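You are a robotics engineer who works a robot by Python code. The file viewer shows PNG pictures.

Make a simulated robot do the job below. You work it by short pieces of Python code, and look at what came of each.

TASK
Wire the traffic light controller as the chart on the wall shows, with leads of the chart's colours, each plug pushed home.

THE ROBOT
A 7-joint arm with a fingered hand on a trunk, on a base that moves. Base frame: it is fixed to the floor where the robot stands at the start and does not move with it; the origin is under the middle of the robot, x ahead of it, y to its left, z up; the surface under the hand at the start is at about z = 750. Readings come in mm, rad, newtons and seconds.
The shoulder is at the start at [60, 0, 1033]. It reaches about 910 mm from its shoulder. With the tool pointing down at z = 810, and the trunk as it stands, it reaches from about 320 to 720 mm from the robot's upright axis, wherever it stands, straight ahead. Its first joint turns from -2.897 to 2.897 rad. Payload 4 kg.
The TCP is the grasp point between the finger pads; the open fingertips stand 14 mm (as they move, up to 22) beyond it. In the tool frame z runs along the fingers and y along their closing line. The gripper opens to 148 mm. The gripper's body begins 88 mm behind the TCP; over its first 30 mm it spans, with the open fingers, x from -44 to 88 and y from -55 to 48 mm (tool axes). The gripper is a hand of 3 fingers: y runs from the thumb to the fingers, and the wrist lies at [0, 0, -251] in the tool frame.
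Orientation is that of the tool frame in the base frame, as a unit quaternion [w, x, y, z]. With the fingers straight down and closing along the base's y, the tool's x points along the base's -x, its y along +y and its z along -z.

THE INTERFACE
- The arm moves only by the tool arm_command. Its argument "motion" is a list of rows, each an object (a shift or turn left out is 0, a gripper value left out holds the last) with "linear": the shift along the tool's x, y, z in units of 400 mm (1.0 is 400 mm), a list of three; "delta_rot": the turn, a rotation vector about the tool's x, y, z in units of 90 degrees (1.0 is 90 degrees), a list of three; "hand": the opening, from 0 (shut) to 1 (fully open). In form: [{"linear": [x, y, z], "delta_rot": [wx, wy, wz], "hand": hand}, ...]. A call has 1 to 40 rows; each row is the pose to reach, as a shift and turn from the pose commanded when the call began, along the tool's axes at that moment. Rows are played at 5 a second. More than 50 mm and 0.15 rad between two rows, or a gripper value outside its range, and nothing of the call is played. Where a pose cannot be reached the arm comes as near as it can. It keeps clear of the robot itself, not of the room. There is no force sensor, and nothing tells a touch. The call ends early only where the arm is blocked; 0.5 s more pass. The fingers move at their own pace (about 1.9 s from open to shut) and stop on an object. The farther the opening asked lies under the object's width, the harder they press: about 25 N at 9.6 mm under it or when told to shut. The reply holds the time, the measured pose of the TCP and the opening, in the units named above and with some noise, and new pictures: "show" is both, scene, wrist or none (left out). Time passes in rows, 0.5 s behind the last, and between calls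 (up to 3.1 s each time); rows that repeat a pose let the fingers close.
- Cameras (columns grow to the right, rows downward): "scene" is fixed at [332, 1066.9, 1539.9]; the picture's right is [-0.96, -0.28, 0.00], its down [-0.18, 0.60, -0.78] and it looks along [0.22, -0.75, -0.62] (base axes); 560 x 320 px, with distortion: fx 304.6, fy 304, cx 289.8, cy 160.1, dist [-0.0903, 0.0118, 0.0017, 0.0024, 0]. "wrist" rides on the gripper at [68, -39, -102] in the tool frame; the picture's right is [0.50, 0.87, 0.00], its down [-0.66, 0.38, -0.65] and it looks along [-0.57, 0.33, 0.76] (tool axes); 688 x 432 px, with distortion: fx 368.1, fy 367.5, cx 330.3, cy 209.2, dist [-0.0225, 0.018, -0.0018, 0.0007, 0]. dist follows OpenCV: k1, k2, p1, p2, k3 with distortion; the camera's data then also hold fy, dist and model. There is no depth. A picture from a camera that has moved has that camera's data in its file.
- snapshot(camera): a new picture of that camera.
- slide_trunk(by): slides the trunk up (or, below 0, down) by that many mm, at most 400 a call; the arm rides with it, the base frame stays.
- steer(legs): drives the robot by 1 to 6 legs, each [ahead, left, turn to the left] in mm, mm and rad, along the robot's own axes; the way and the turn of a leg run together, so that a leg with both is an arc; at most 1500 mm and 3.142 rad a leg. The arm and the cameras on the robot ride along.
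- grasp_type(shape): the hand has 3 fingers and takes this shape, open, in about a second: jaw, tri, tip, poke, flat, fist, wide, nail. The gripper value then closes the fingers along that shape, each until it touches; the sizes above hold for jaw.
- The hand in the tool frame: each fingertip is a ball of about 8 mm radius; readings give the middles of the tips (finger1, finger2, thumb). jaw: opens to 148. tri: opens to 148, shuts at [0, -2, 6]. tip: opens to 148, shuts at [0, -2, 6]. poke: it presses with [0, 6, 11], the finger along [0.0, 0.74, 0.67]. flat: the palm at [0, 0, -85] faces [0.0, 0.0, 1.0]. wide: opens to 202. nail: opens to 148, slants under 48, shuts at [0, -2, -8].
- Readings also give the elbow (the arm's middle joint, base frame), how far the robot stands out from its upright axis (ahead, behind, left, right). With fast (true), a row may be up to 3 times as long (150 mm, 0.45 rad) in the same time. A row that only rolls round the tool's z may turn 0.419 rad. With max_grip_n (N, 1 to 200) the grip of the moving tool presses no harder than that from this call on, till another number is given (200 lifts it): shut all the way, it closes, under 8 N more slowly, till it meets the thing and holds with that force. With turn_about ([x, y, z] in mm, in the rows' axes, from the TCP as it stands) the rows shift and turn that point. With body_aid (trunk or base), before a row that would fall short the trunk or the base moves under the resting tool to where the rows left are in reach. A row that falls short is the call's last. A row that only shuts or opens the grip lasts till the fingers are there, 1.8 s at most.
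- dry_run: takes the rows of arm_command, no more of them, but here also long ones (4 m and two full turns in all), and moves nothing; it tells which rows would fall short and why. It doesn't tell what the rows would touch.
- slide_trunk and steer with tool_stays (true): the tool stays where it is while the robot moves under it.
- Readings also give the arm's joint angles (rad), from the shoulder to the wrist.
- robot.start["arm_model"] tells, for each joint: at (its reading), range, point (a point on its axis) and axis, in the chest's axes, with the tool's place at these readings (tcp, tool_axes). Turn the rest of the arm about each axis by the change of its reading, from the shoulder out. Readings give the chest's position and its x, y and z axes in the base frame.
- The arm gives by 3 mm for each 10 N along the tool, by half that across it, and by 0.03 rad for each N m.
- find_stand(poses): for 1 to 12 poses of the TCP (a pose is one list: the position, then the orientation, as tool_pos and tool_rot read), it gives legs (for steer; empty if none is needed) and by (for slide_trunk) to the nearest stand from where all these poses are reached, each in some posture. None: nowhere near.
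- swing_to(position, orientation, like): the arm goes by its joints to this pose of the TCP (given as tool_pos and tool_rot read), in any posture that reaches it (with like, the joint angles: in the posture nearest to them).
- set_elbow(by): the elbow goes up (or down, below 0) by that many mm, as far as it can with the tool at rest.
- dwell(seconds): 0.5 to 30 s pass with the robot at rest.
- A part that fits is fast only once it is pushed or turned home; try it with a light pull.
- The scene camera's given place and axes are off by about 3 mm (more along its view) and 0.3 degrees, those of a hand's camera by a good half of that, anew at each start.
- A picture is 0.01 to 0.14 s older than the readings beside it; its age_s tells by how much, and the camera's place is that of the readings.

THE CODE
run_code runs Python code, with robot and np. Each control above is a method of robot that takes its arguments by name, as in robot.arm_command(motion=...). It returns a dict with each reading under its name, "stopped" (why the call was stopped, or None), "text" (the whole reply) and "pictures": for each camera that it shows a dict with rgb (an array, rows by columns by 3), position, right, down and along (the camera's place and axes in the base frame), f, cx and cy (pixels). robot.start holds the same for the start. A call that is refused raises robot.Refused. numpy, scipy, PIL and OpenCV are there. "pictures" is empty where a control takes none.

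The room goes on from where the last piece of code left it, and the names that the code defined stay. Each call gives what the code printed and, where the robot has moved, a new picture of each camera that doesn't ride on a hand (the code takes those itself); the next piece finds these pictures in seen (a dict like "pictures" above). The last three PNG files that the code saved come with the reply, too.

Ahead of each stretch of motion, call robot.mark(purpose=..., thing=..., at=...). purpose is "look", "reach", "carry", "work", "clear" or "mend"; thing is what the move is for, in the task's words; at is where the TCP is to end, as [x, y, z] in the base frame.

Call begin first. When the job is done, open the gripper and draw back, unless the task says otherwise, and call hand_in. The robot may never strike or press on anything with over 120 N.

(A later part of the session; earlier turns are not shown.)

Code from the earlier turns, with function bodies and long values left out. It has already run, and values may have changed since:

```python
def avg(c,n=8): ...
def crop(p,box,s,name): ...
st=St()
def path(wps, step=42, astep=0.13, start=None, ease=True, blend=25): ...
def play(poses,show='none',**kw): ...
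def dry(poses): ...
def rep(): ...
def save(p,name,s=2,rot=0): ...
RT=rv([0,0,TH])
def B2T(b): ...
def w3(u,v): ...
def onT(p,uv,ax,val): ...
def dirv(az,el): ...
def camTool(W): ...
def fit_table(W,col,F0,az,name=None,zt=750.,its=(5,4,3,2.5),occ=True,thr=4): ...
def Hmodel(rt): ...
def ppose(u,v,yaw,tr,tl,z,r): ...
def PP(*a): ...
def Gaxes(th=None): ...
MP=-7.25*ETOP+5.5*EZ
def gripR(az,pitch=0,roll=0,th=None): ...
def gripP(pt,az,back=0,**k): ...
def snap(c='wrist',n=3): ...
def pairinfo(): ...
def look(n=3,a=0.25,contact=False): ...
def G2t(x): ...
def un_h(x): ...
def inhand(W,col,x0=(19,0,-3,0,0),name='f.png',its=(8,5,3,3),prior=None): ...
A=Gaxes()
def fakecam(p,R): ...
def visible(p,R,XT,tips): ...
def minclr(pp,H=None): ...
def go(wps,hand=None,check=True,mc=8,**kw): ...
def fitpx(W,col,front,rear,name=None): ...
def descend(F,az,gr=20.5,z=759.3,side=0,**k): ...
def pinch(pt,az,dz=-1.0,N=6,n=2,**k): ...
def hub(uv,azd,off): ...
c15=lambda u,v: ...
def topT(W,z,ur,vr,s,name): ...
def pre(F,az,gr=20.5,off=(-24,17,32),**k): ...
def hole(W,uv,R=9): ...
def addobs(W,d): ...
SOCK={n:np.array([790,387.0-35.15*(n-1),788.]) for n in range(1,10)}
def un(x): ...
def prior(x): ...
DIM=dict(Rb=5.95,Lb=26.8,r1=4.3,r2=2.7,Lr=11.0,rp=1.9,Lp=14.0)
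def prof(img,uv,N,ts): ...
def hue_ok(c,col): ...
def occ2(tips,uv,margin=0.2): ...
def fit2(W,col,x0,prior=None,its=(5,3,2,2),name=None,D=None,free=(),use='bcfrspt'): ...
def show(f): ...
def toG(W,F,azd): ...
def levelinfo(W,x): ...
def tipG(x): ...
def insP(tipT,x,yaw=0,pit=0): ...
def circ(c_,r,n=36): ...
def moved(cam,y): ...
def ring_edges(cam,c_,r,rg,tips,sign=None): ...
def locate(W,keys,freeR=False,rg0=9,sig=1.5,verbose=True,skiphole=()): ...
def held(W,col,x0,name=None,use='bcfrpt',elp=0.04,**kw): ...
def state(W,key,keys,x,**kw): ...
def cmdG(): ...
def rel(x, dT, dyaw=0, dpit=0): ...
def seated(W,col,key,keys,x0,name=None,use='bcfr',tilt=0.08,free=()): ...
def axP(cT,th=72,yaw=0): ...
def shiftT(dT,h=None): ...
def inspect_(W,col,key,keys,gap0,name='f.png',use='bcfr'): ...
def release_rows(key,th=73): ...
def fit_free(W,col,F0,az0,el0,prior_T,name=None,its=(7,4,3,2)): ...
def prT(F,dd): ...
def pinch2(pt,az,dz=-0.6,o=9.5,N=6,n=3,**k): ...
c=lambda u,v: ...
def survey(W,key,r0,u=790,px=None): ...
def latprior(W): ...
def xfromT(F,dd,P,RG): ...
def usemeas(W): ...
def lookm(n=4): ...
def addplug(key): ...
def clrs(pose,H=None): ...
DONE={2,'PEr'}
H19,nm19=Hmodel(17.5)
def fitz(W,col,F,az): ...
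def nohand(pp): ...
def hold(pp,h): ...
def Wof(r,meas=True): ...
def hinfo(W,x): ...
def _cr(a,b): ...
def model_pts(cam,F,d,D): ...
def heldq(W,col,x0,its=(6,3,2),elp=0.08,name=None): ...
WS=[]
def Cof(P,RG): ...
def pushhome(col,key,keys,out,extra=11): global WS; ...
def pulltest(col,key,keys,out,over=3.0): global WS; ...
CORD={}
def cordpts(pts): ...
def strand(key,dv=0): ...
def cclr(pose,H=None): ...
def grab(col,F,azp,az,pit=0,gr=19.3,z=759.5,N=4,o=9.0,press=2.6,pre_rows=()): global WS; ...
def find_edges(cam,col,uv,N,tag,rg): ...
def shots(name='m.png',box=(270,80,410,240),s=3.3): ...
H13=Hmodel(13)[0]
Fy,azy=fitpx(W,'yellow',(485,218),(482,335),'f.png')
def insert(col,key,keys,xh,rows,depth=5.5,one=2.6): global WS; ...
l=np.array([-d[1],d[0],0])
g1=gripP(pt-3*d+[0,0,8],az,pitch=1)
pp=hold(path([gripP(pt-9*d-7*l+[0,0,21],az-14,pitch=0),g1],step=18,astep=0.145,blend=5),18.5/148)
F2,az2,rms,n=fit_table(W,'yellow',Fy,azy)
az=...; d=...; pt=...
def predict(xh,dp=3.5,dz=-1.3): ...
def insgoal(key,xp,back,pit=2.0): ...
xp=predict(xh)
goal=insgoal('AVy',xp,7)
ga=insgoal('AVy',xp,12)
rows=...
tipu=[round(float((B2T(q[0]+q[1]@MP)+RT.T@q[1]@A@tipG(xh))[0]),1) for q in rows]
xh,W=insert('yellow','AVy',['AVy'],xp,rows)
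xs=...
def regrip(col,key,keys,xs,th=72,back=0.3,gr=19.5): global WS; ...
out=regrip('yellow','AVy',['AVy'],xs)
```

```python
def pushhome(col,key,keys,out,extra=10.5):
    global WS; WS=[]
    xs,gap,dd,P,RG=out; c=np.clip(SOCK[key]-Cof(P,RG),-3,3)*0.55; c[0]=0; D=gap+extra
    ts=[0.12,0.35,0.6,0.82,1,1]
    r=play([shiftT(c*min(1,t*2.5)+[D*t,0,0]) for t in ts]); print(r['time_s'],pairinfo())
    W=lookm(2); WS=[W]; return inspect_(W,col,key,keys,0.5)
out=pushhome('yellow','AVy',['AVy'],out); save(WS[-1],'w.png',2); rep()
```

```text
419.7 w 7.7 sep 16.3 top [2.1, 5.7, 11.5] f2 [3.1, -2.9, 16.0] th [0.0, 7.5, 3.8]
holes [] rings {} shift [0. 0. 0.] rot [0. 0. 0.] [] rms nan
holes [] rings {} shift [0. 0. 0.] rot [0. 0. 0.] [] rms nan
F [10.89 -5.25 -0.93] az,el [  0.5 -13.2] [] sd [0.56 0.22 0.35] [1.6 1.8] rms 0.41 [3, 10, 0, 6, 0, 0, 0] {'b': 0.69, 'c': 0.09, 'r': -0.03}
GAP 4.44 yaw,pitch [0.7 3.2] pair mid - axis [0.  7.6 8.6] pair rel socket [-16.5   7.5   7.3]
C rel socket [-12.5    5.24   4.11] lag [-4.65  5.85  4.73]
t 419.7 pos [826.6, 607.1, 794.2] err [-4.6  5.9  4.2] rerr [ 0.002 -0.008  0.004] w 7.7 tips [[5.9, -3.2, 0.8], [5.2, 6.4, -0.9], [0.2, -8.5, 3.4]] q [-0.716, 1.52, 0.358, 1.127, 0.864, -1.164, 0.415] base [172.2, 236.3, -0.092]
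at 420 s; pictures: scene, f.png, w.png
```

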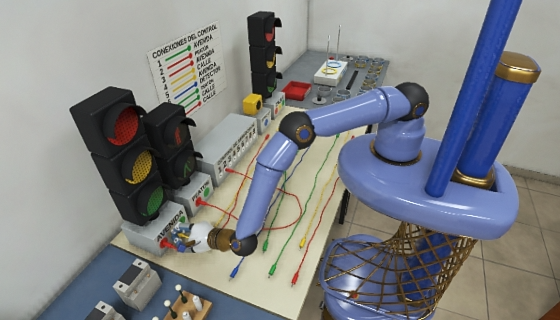

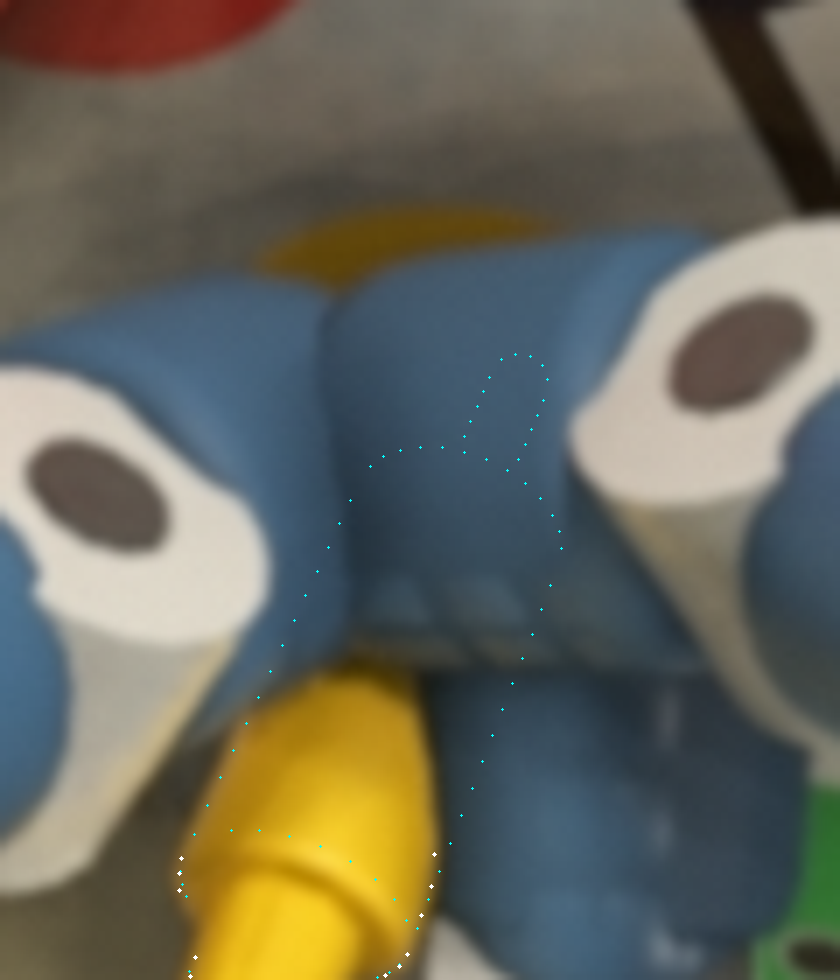

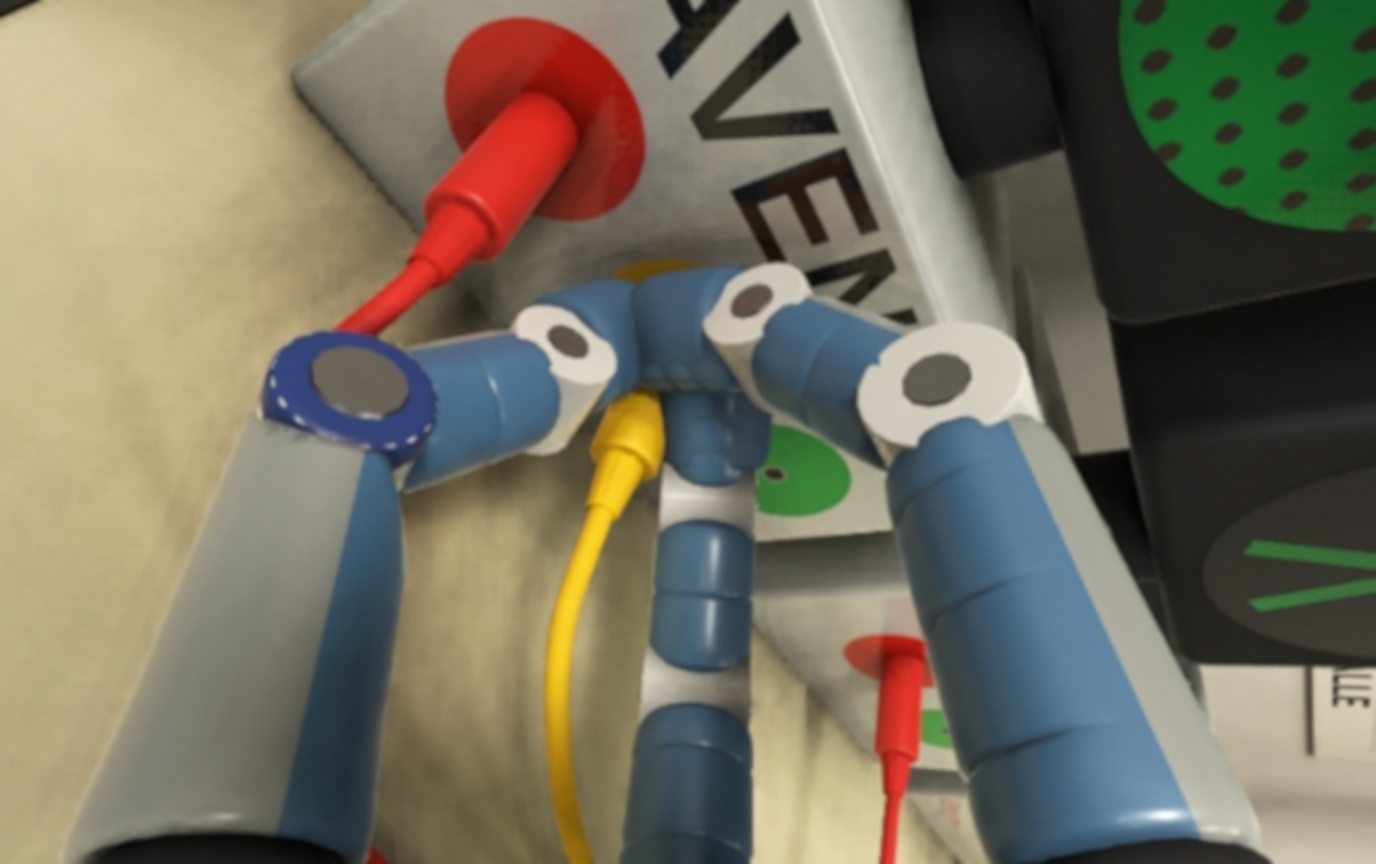

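```python
h=22/148
robot.mark(purpose='mend',thing='yellow lead, push the plug home in AVENIDA yellow',at=shiftT([-16,0,0])[0].round(0).tolist())
r=play([shiftT([-4.5,0,0],h),shiftT([-5,0,0],h),shiftT([-6,0,0],h),shiftT([-12,0,-0.5],h),shiftT([-16,0,-1],h)],max_grip_n=200); print(pairinfo())
W=lookm(2); out=inspect_(W,'yellow','AVy',['AVy'],4.4); save(W,'w.png',2); rep()
```

```text
w 22.7 sep 34.5 top [15.8, -0.2, 22.2] f2 [-0.7, -17.2, -2.6] th [-1.0, 17.3, -3.0]
holes [] rings {'AVy': 19} shift [ 0.24  0.04 -0.72] rot [0.5 0.3 0.3] [] rms 0.26
holes [] rings {'AVy': 19} shift [ 0.24  0.04 -0.72] rot [0.5 0.3 0.3] [] rms 0.26
F [22.74  0.84  3.03] az,el [  1.4 -14.5] [] sd [0.28 0.16 0.25] [0.7 0.7] rms 0.27 [16, 10, 10, 6, 0, 0, 0] {'b': -0.12, 'c': -0.0, 'f': -0.07, 'r': -0.52}
GAP 4.90 yaw,pitch [1.1 1.5] pair mid - axis [ -0.   -0.2 -12. ] pair rel socket [-25.9  -0.7 -12. ]
C rel socket [-23.21  -0.75  -2.31] lag [ 0.6  -0.13 -0.67]
t 421.3 pos [816.2, 602.6, 788.9] err [ 1.   0.  -0.1] rerr [-0.001 -0.001 -0.005] w 22.7 tips [[17.2, 10.2, 6.2], [-17.1, 10.0, 6.4], [-0.3, -20.1, 6.4]] q [-0.721, 1.515, 0.36, 1.168, 0.869, -1.192, 0.438] base [171.9, 236.1, -0.092]
at 421 s; pictures: scene, f.png, w.png
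```

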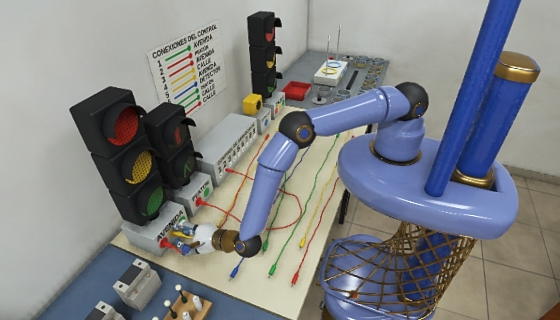

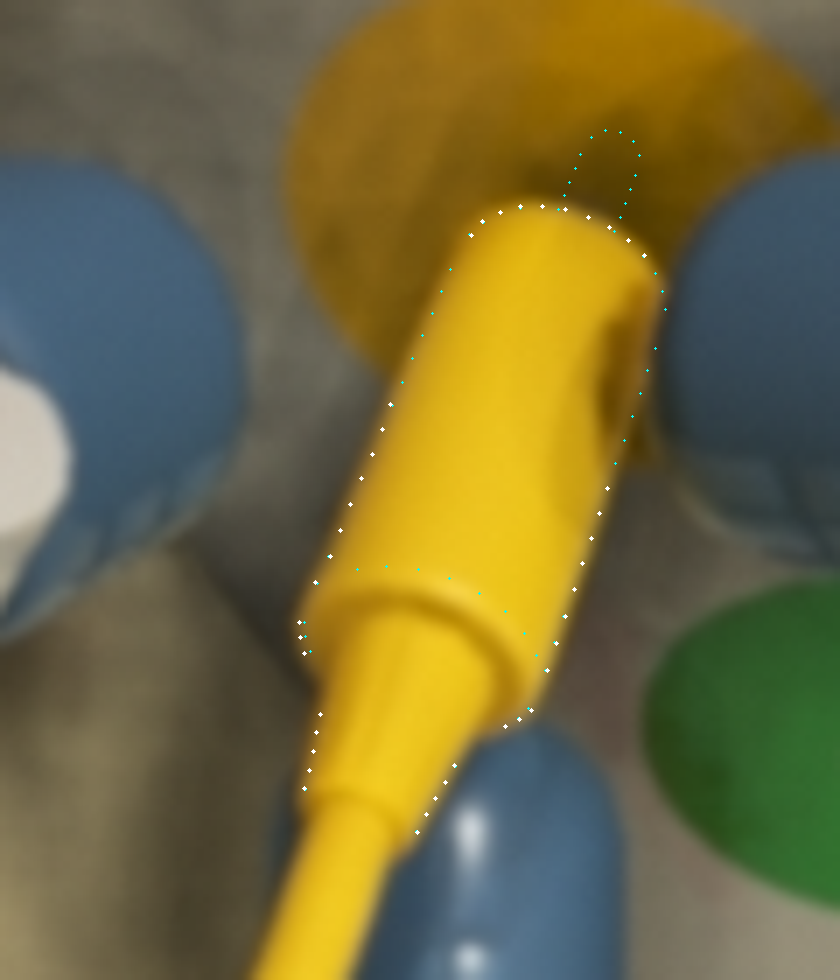

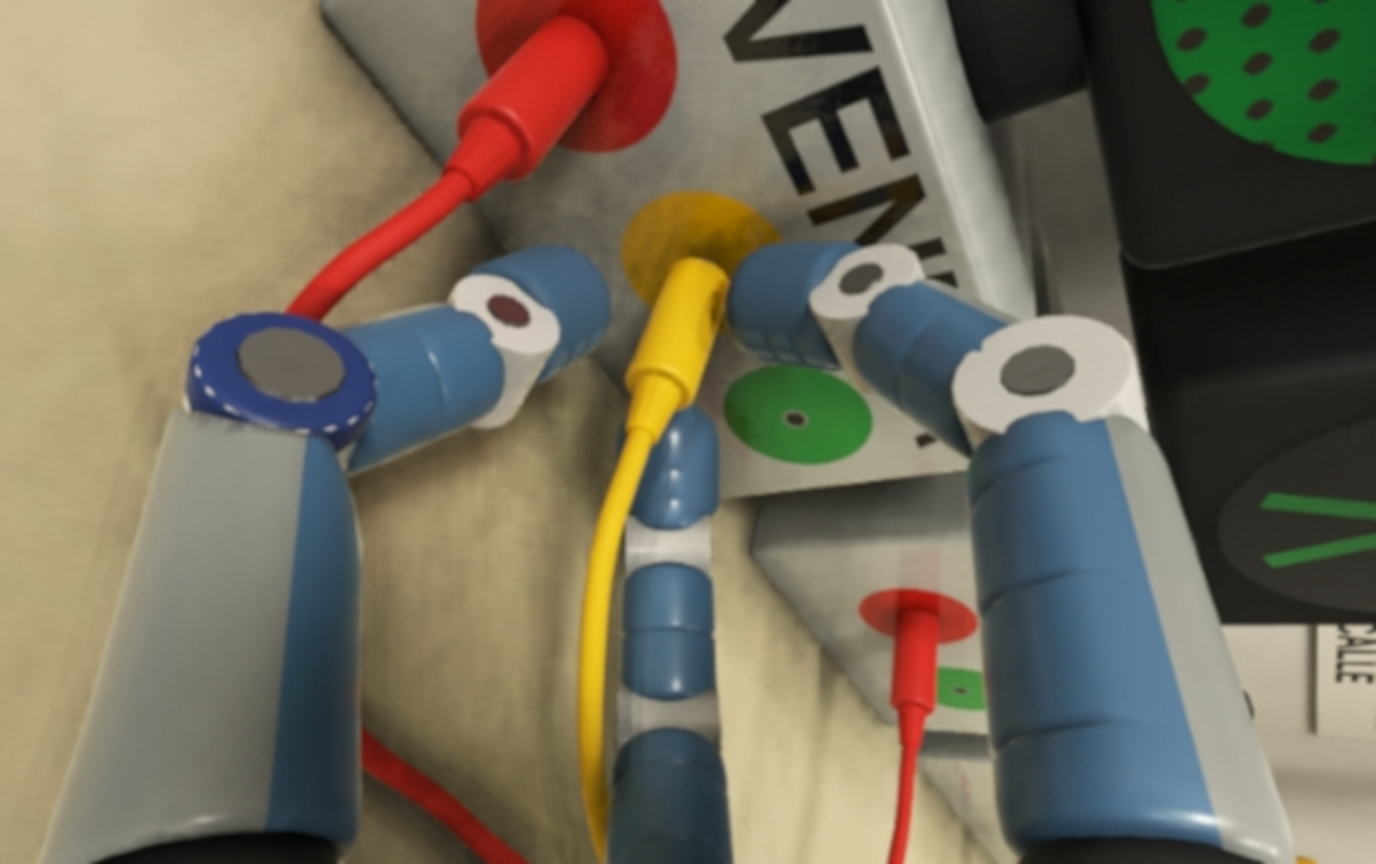

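```python
robot.mark(purpose='work',thing='yellow lead, push the plug home in AVENIDA yellow',at=shiftT([12,0,0])[0].round(0).tolist())
q=shiftT([-1.5,0.6,0.6],0.)
r=play([q,q],max_grip_n=20,show='wrist'); W=Wof(r); print(r['time_s'],pairinfo()); out=inspect_(W,'yellow','AVy',['AVy'],4.9)
```

```text
422.2 w 8.9 sep 20.6 top [13.8, -0.1, 19.2] f2 [1.9, -9.5, 1.6] th [1.3, 11.1, 0.7]
holes [] rings {'AVy': 17} shift [ 0.29 -0.71 -0.54] rot [-0.1  0.2 -1.1] [] rms 0.19
holes [] rings {'AVy': 17} shift [ 0.29 -0.71 -0.54] rot [-0.1  0.2 -1.1] [] rms 0.19
F [25.66  0.03  1.4 ] az,el [  1.8 -14.3] [] sd [0.34 0.17 0.27] [0.8 0.9] rms 0.26 [4, 10, 9, 5, 0, 0, 0] {'b': -0.39, 'c': -0.13, 'f': -0.07, 'r': -0.24}
GAP 4.67 yaw,pitch [1.5 1.8] pair mid - axis [ 0.   1.5 -6.4] pair rel socket [-27.7   0.8  -6.8]
C rel socket [-2.623e+01 -2.000e-02 -1.670e+00] lag [-0.91 -0.01 -0.63]
at 422 s; pictures: scene, f.png
```

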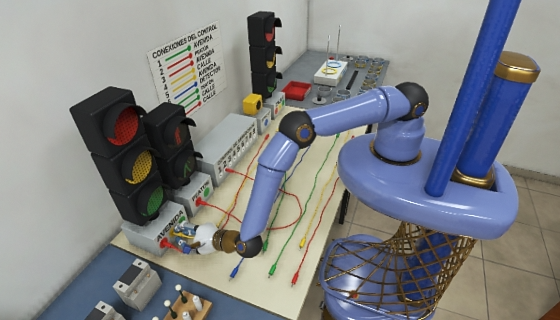

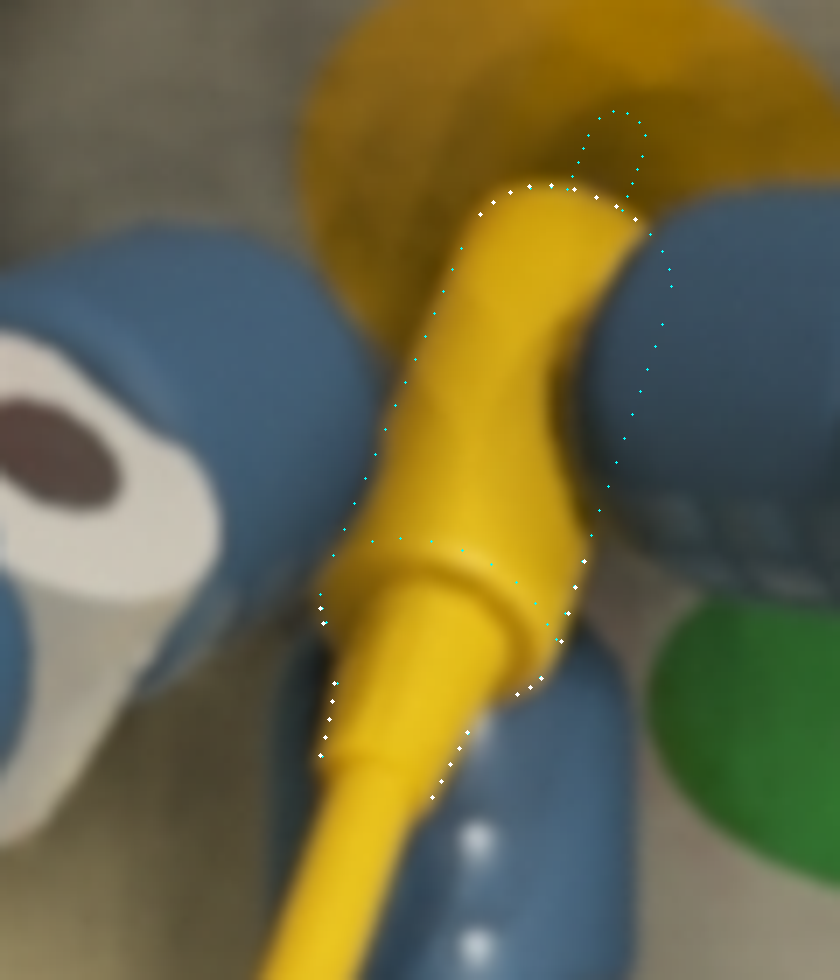

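```python
def pushhome(col,key,keys,out,extra=10.5):
    global WS; WS=[]
    xs,gap,dd,P,RG=out; c=np.clip(SOCK[key]+[0,0,-1.3]-Cof(P,RG),-3,3)*0.55; c[0]=0; c[2]=min(c[2],0.5); D=gap+extra
    ts=[0.12,0.35,0.6,0.82,1,1]
    r=play([shiftT(c*min(1,t*2.5)+[D*t,0,0]) for t in ts]); print(r['time_s'],pairinfo())
    W=lookm(2); WS=[W]; return inspect_(W,col,key,keys,0.5)
out=pushhome('yellow','AVy',['AVy'],out); Wp=WS[0]
if out[1]<0.8 and st.r['grip_width']>8.5:
    out=pulltest('yellow','AVy',['AVy'],out); WS=[Wp]+WS
shots(s=4.5); rep()
```

```text
423.6 w 9.0 sep 18.1 top [10.4, -0.7, 16.6] f2 [1.0, -7.9, 2.6] th [0.5, 10.2, 1.9]
holes [] rings {'AVy': 14} shift [ 0.08  0.44 -1.03] rot [1.  0.7 0.3] [] rms 0.18
holes [] rings {'AVy': 14} shift [ 0.08  0.44 -1.03] rot [1.  0.7 0.3] [] rms 0.18
F [23.42 -0.65  1.43] az,el [  1.3 -14.7] [] sd [0.23 0.12 0.19] [0.7 0.7] rms 0.27 [2, 10, 9, 5, 0, 0, 0] {'b': -0.78, 'c': -0.08, 'f': -0.04, 'r': -0.14}
GAP -0.42 yaw,pitch [1.4 1.3] pair mid - axis [-0.   2.3 -5.2] pair rel socket [-21.6   1.8  -5.4]
C rel socket [-18.98   0.66  -1.02] lag [-8.83  0.63 -0.18]
424.5 w 9.0 sep 16.9 top [10.4, -0.7, 16.6] f2 [1.2, -6.7, 3.2] th [0.5, 10.2, 1.9]
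holes [] rings {'AVy': 16} shift [ 0.09 -0.61 -0.61] rot [-0.   0.8 -1. ] [] rms 0.29
holes [] rings {'AVy': 16} shift [ 0.09 -0.61 -0.61] rot [-0.   0.8 -1. ] [] rms 0.29
F [23.98  0.67  1.47] az,el [  2.  -16.5] [] sd [0.3  0.15 0.3 ] [0.8 0.7] rms 0.29 [2, 10, 10, 4, 0, 0, 0] {'b': -0.69, 'c': -0.03, 'f': 0.02, 'r': -0.14}
GAP -0.04 yaw,pitch [ 1.7 -0.5] pair mid - axis [ 0.   1.9 -5.8] pair rel socket [-22.5   1.1  -5.1]
C rel socket [-19.89  -0.68  -0.96] lag [ 2.09 -0.42 -0.53]
t 424.5 pos [819.0, 603.2, 790.4] err [1.9 0.4 0.2] rerr [-0.    -0.002 -0.002] w 9.0 tips [[10.3, 6.8, 4.9], [-6.8, 3.8, 4.7], [0.4, -11.5, 4.9]] q [-0.719, 1.513, 0.358, 1.166, 0.867, -1.189, 0.435] base [172.2, 236.1, -0.092]
at 425 s; pictures: scene, f.png, m.png
```

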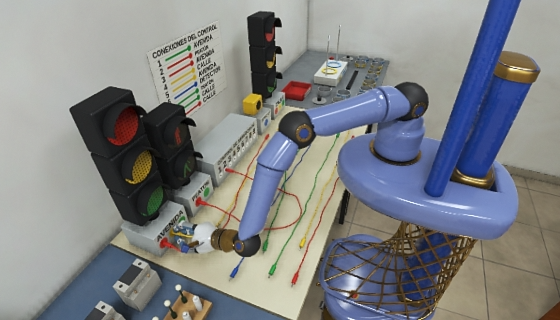

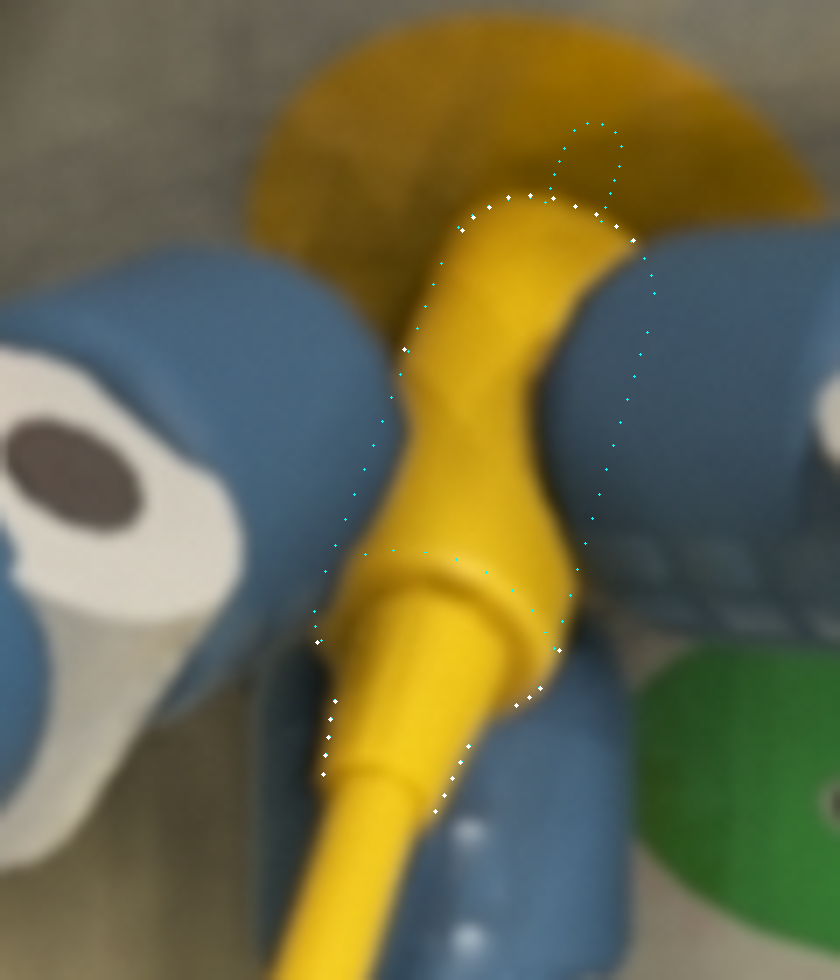

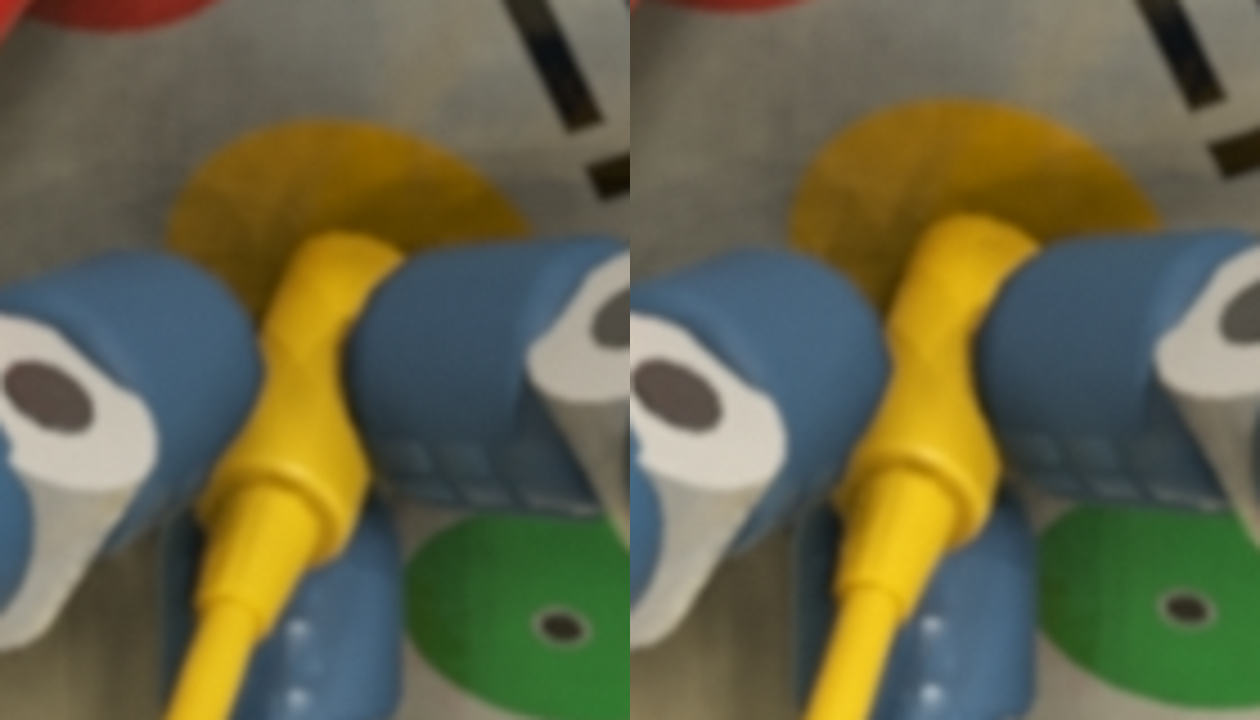

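```python
DONE.add('AVy'); addplug('AVy'); CORD['AVy']=strand('AVy',-45)
def leave(key,thing,th=72):
    rr=release_rows(key,th)
    return rr
def reach(rr,thing0,thing,wps,h=18.5/148,step=42,astep=0.14,mc=5):
    pp=hold(path(wps,start=rr[-1][:2] if rr else None,step=step,astep=astep,blend=15),h); c=minclr(pp,H19); t=dry((rr or [])+pp)
    print(len(pp),'clr',c,[cclr(q) for q in pp if cclr(q)],t[:22])
    if c<mc or not t.startswith('every row'): print('NOT PLAYED',t); return None
    if rr:
        robot.mark(purpose='clear',thing=thing0,at=rr[-1][0].round(0).tolist()); play(rr,max_grip_n=200)
    robot.mark(purpose='reach',thing=thing,at=pp[-1][0].round(0).tolist()); play(pp); rep()
    W=look(2); save(W,'w.png',2); print(W['res'].round(1)); return W
F0=np.array([601,535,756.]); az=91
W=reach(release_rows('AVy',72),'yellow lead, plug in AVENIDA yellow','green lead for PEATÓN, left plug',[gripP([690,610,822],35),pre(F0,az,off=(-8,8,24))])
```

```text
13 clr 9.5 [] every row is in reach

t 429.4 pos [634.3, 454.4, 791.8] err [-0.2  1.1 -0.3] rerr [-0.003  0.003  0.003] w 17.7 tips [[14.3, 8.0, 5.9], [-14.9, 8.9, 6.7], [0.1, -16.8, 6.0]] q [0.201, 1.182, 0.368, 1.909, -1.78, -0.649, 1.218] base [171.9, 236.1, -0.092]
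[ 0.1  0.5 -0.4]
at 429 s; pictures: scene, w.png
```

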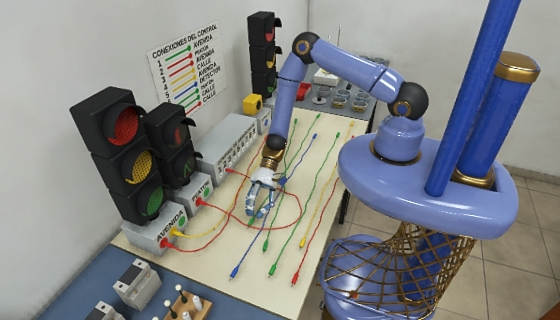

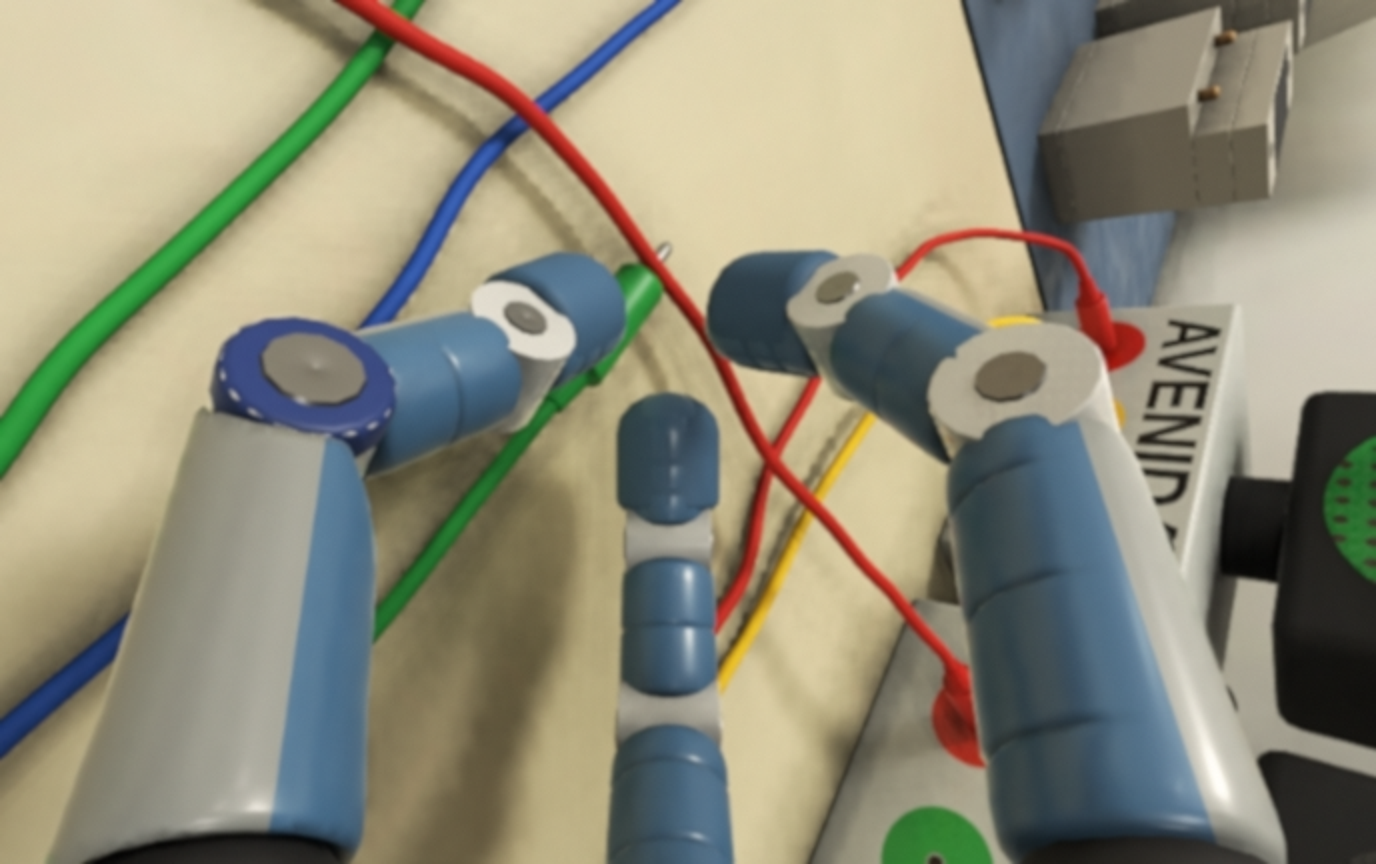

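```python
F2,az2,rms,n=fit_table(W,'green',F0,az,'f.png',its=(8,5,3,2.5)); print(F2.round(1),az2,rms,n)
S=avg('scene',6); crop(S,(150,150,330,270),7,'s.png')
px=[(350,5),(480,75),(560,145),(640,245),(720,365),(770,460),(860,565),(945,660)]
for z in (760,770,780): print(z,onT(W,[w3(*p) for p in px],2,z).round(0)[:,:2].astype(int).tolist())
topT(S,765,(480,820),(420,740),3,'t.png')
```

```text
[599.1 536.7 756. ] 86.80425419366475 1.28297952174309 10
760 [[523, 520], [543, 533], [563, 540], [591, 544], [630, 545], [664, 542], [729, 550], [817, 562]]
770 [[524, 513], [542, 526], [560, 532], [585, 535], [621, 536], [653, 533], [712, 541], [793, 552]]
780 [[524, 507], [541, 518], [557, 524], [580, 527], [613, 528], [641, 525], [695, 532], [769, 542]]
at 429 s; pictures: f.png, s.png, t.png
```

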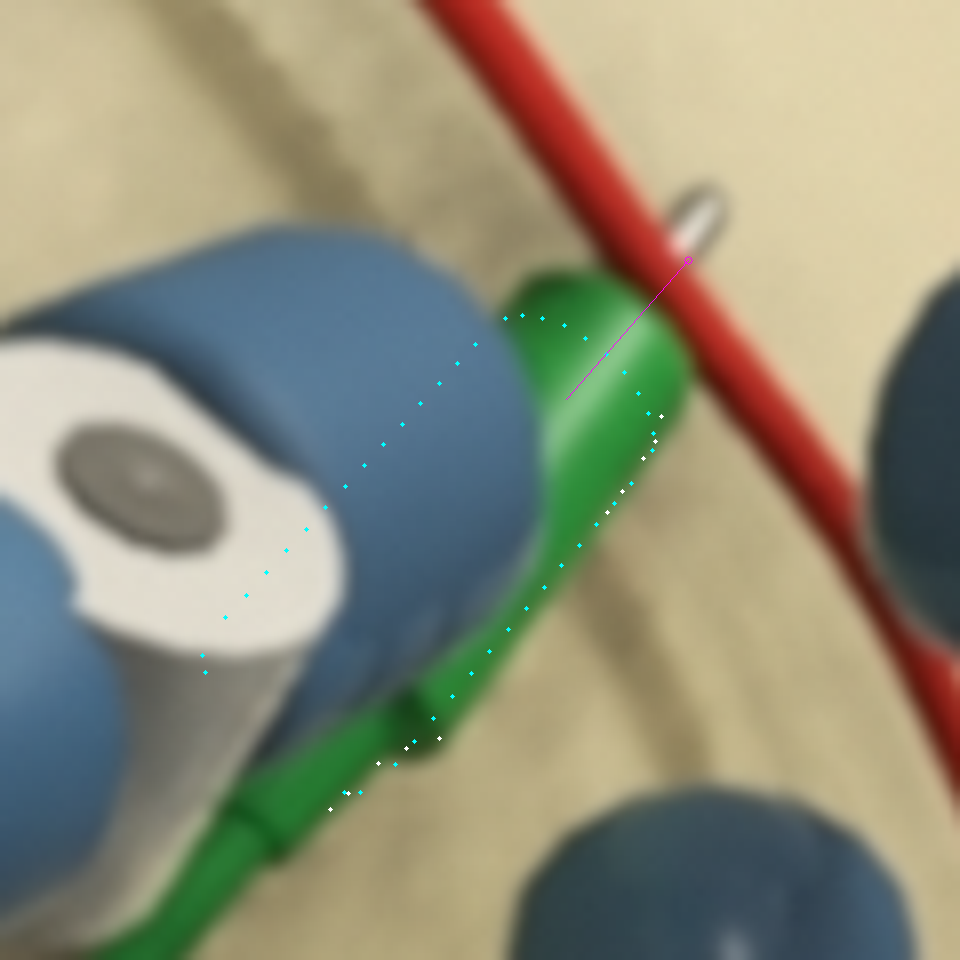

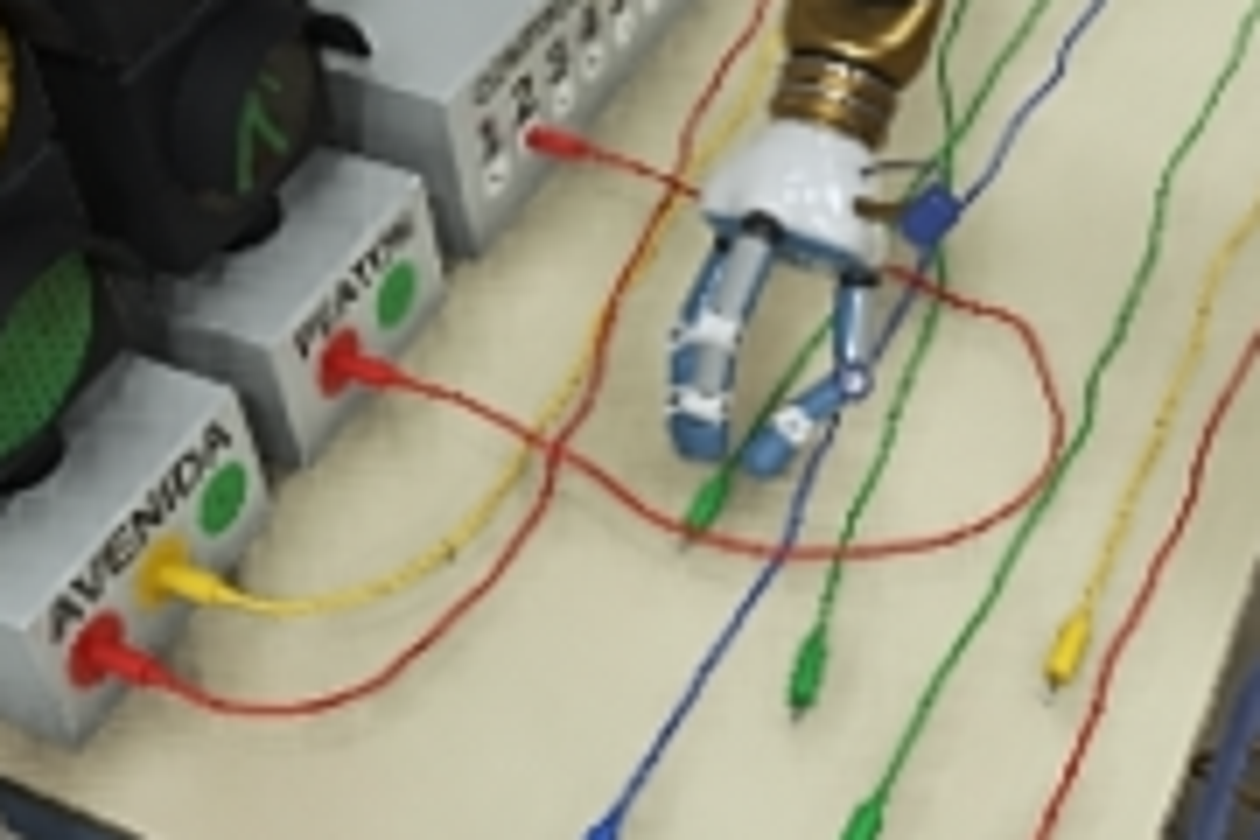

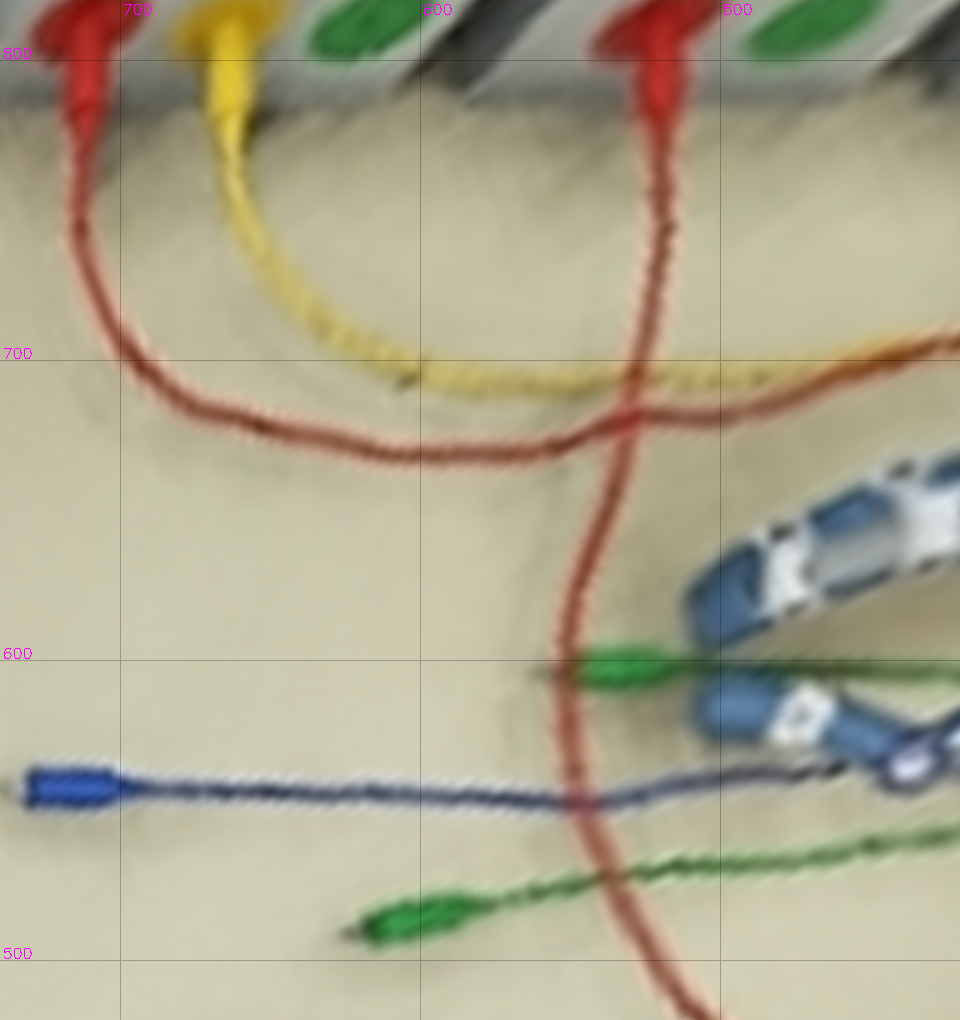

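```python
def flat(W,col,F0,az0,zt=750.,name='f.png',its=(7,4,3,2),use='bcfr'):
    p,R=W['tcp']; RG=RT.T@R@A; P=B2T(p+R@MP); x0=toG(W,np.array([F0[0],F0[1],zt+6]),az0)
    fr=fit2(W,col,x0,prior=lambda y:[((P+RG@y[:3])[2]-zt-6)/0.1,(RG@dirv(y[3],y[4]))[2]/0.004],use=use,name=name,its=its); x=fr['x']
    F=P+RG@x[:3]; dd=RG@dirv(x[3],x[4]); az=np.degrees(np.arctan2(dd[1],dd[0])); n=sum(fr['n'].values())
    print(col,'F',F.round(1),'az',round(az,1),'rms',round(fr['rms'],2),list(fr['n'].values())); return F,az,(fr['rms']<0.7 and n>=16)
a,b=onT(W,[w3(666,246),w3(556,403)],2,756); print(a,b,np.linalg.norm(a-b)); az0=np.degrees(np.arctan2(*(a-b)[1::-1]))
F2,az2,ok=flat(W,'green',a-13.8*dirv(np.radians(az0),0),az0)
print('red R_far cord',onT(W,[w3(815,385),w3(772,470),w3(750,560),w3(720,620)],2,753).round(0).tolist(),'yellow',onT(W,[w3(868,420),w3(800,530),w3(722,685)],2,753).round(0).tolist())
print('blue',onT(W,[w3(500,140),w3(370,325),w3(120,625),w3(5,740)],2,752).round(0).tolist(),'GA',onT(W,[w3(390,35),w3(200,225),w3(5,440)],2,752).round(0).tolist())
```

```text
[598.33234698 553.75992468 756.        ] [600.69480023 504.17864352 756.        ] 49.63753244089493
green F [598.9 541.3 756. ] az 91.2 rms 0.4 [15, 5, 13, 3, 0, 0, 0]
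red R_far cord [[673.0, 579.0, 753.0], [675.0, 546.0, 753.0], [686.0, 521.0, 753.0], [686.0, 501.0, 753.0]] yellow [[706.0, 594.0, 753.0], [700.0, 542.0, 753.0], [701.0, 489.0, 753.0]]
blue [[556.0, 534.0, 752.0], [563.0, 488.0, 752.0], [568.0, 429.0, 752.0], [567.0, 411.0, 752.0]] GA [[530.0, 528.0, 752.0], [535.0, 479.0, 752.0], [540.0, 441.0, 752.0]]
at 429 s; pictures: f.png
```

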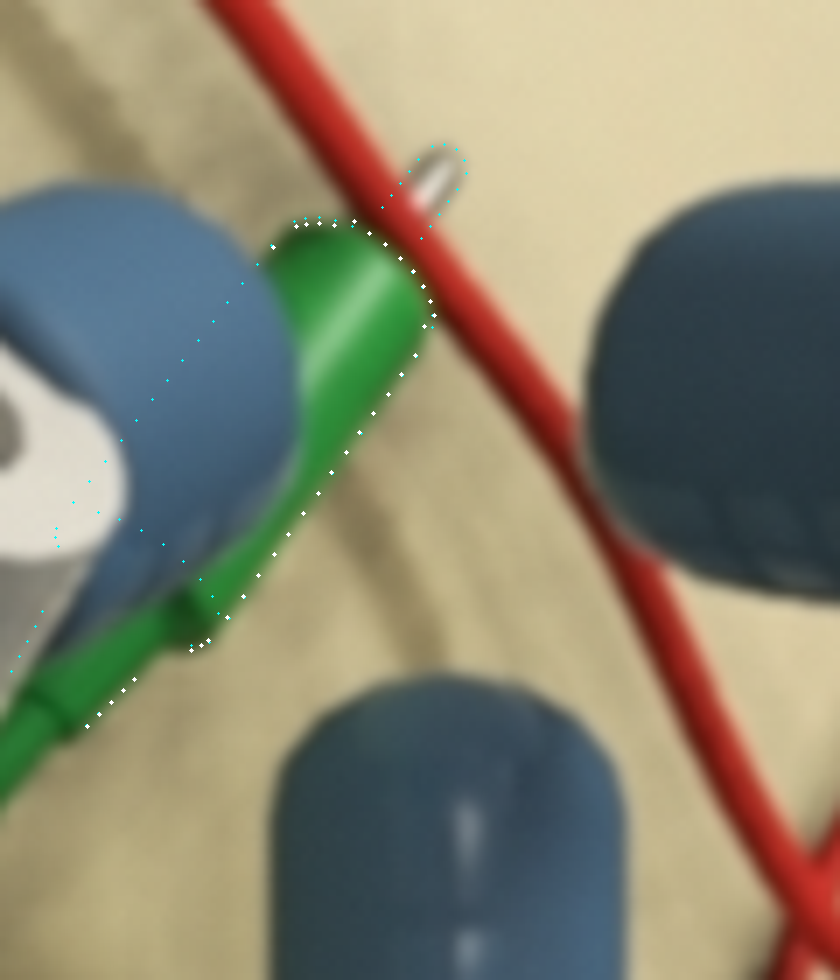

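```python
def grab(col,F,azp,az=None,pit=1,gr=20.5,z=759.6,N=4,o=9.0,press=2.4):
    global WS
    az=azp if az is None else az
    d=dirv(np.radians(azp),0); pt=np.array(F,float)-gr*d; pt[2]=z; G=lambda dz,b=0:gripP(pt+[0,0,dz]-b*d,az,pitch=pit)
    rows=path([G(11,1.5),G(5,0.3)],step=14,astep=0.12,ease=False,blend=3) if cmdG()[0][2]>z+14 else path([G(5,0.3)],step=12,astep=0.12,ease=False)
    play(nohand(rows+[G(1.3),G(0)])); print('down',st.r['time_s'],pairinfo())
    r=play([G(-0.8)+(o/148,),G(-1.0)+(o/148,),G(-1.6)+(o/148,),G(-press)+(o/148,)],max_grip_n=N,show='wrist'); W=Wof(r); WS=[W]; print('shut',r['time_s'],pairinfo(),W['res'].round(1))
    xh,ok=heldq(W,col,toG(W,F,azp),name='f.png',elp=0.02); hinfo(W,xh); return pt,xh,ok
az=az2; pt,xh,ok=grab('green',F2,az2); save(WS[0],'w.png',2)
```

```text
down 430.5 w 17.7 sep 29.8 top [13.5, 0.2, 19.4] f2 [0.3, -15.2, -1.7] th [-0.2, 14.6, -1.2]
shut 432.1 w 13.3 sep 25.5 top [7.5, -0.4, 14.7] f2 [0.6, -14.0, 1.5] th [0.2, 11.5, 1.5] [0.2 0.1 1. ]
F [20.47 -2.62 -3.05] az,el [ 1.3 -0.1] [] sd [0.38 0.31 0.43] [0.4 0.6] rms 0.37 [7, 10, 6, 3, 0, 5, 5] {'b': 0.09, 'c': 0.2, 'f': -0.06, 'r': -0.27, 'p': 0.17, 't': -0.06}
   axis at pair [ 0.4 -3.1 -3. ] h 4.5
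at 432 s; pictures: scene, f.png, w.png
```

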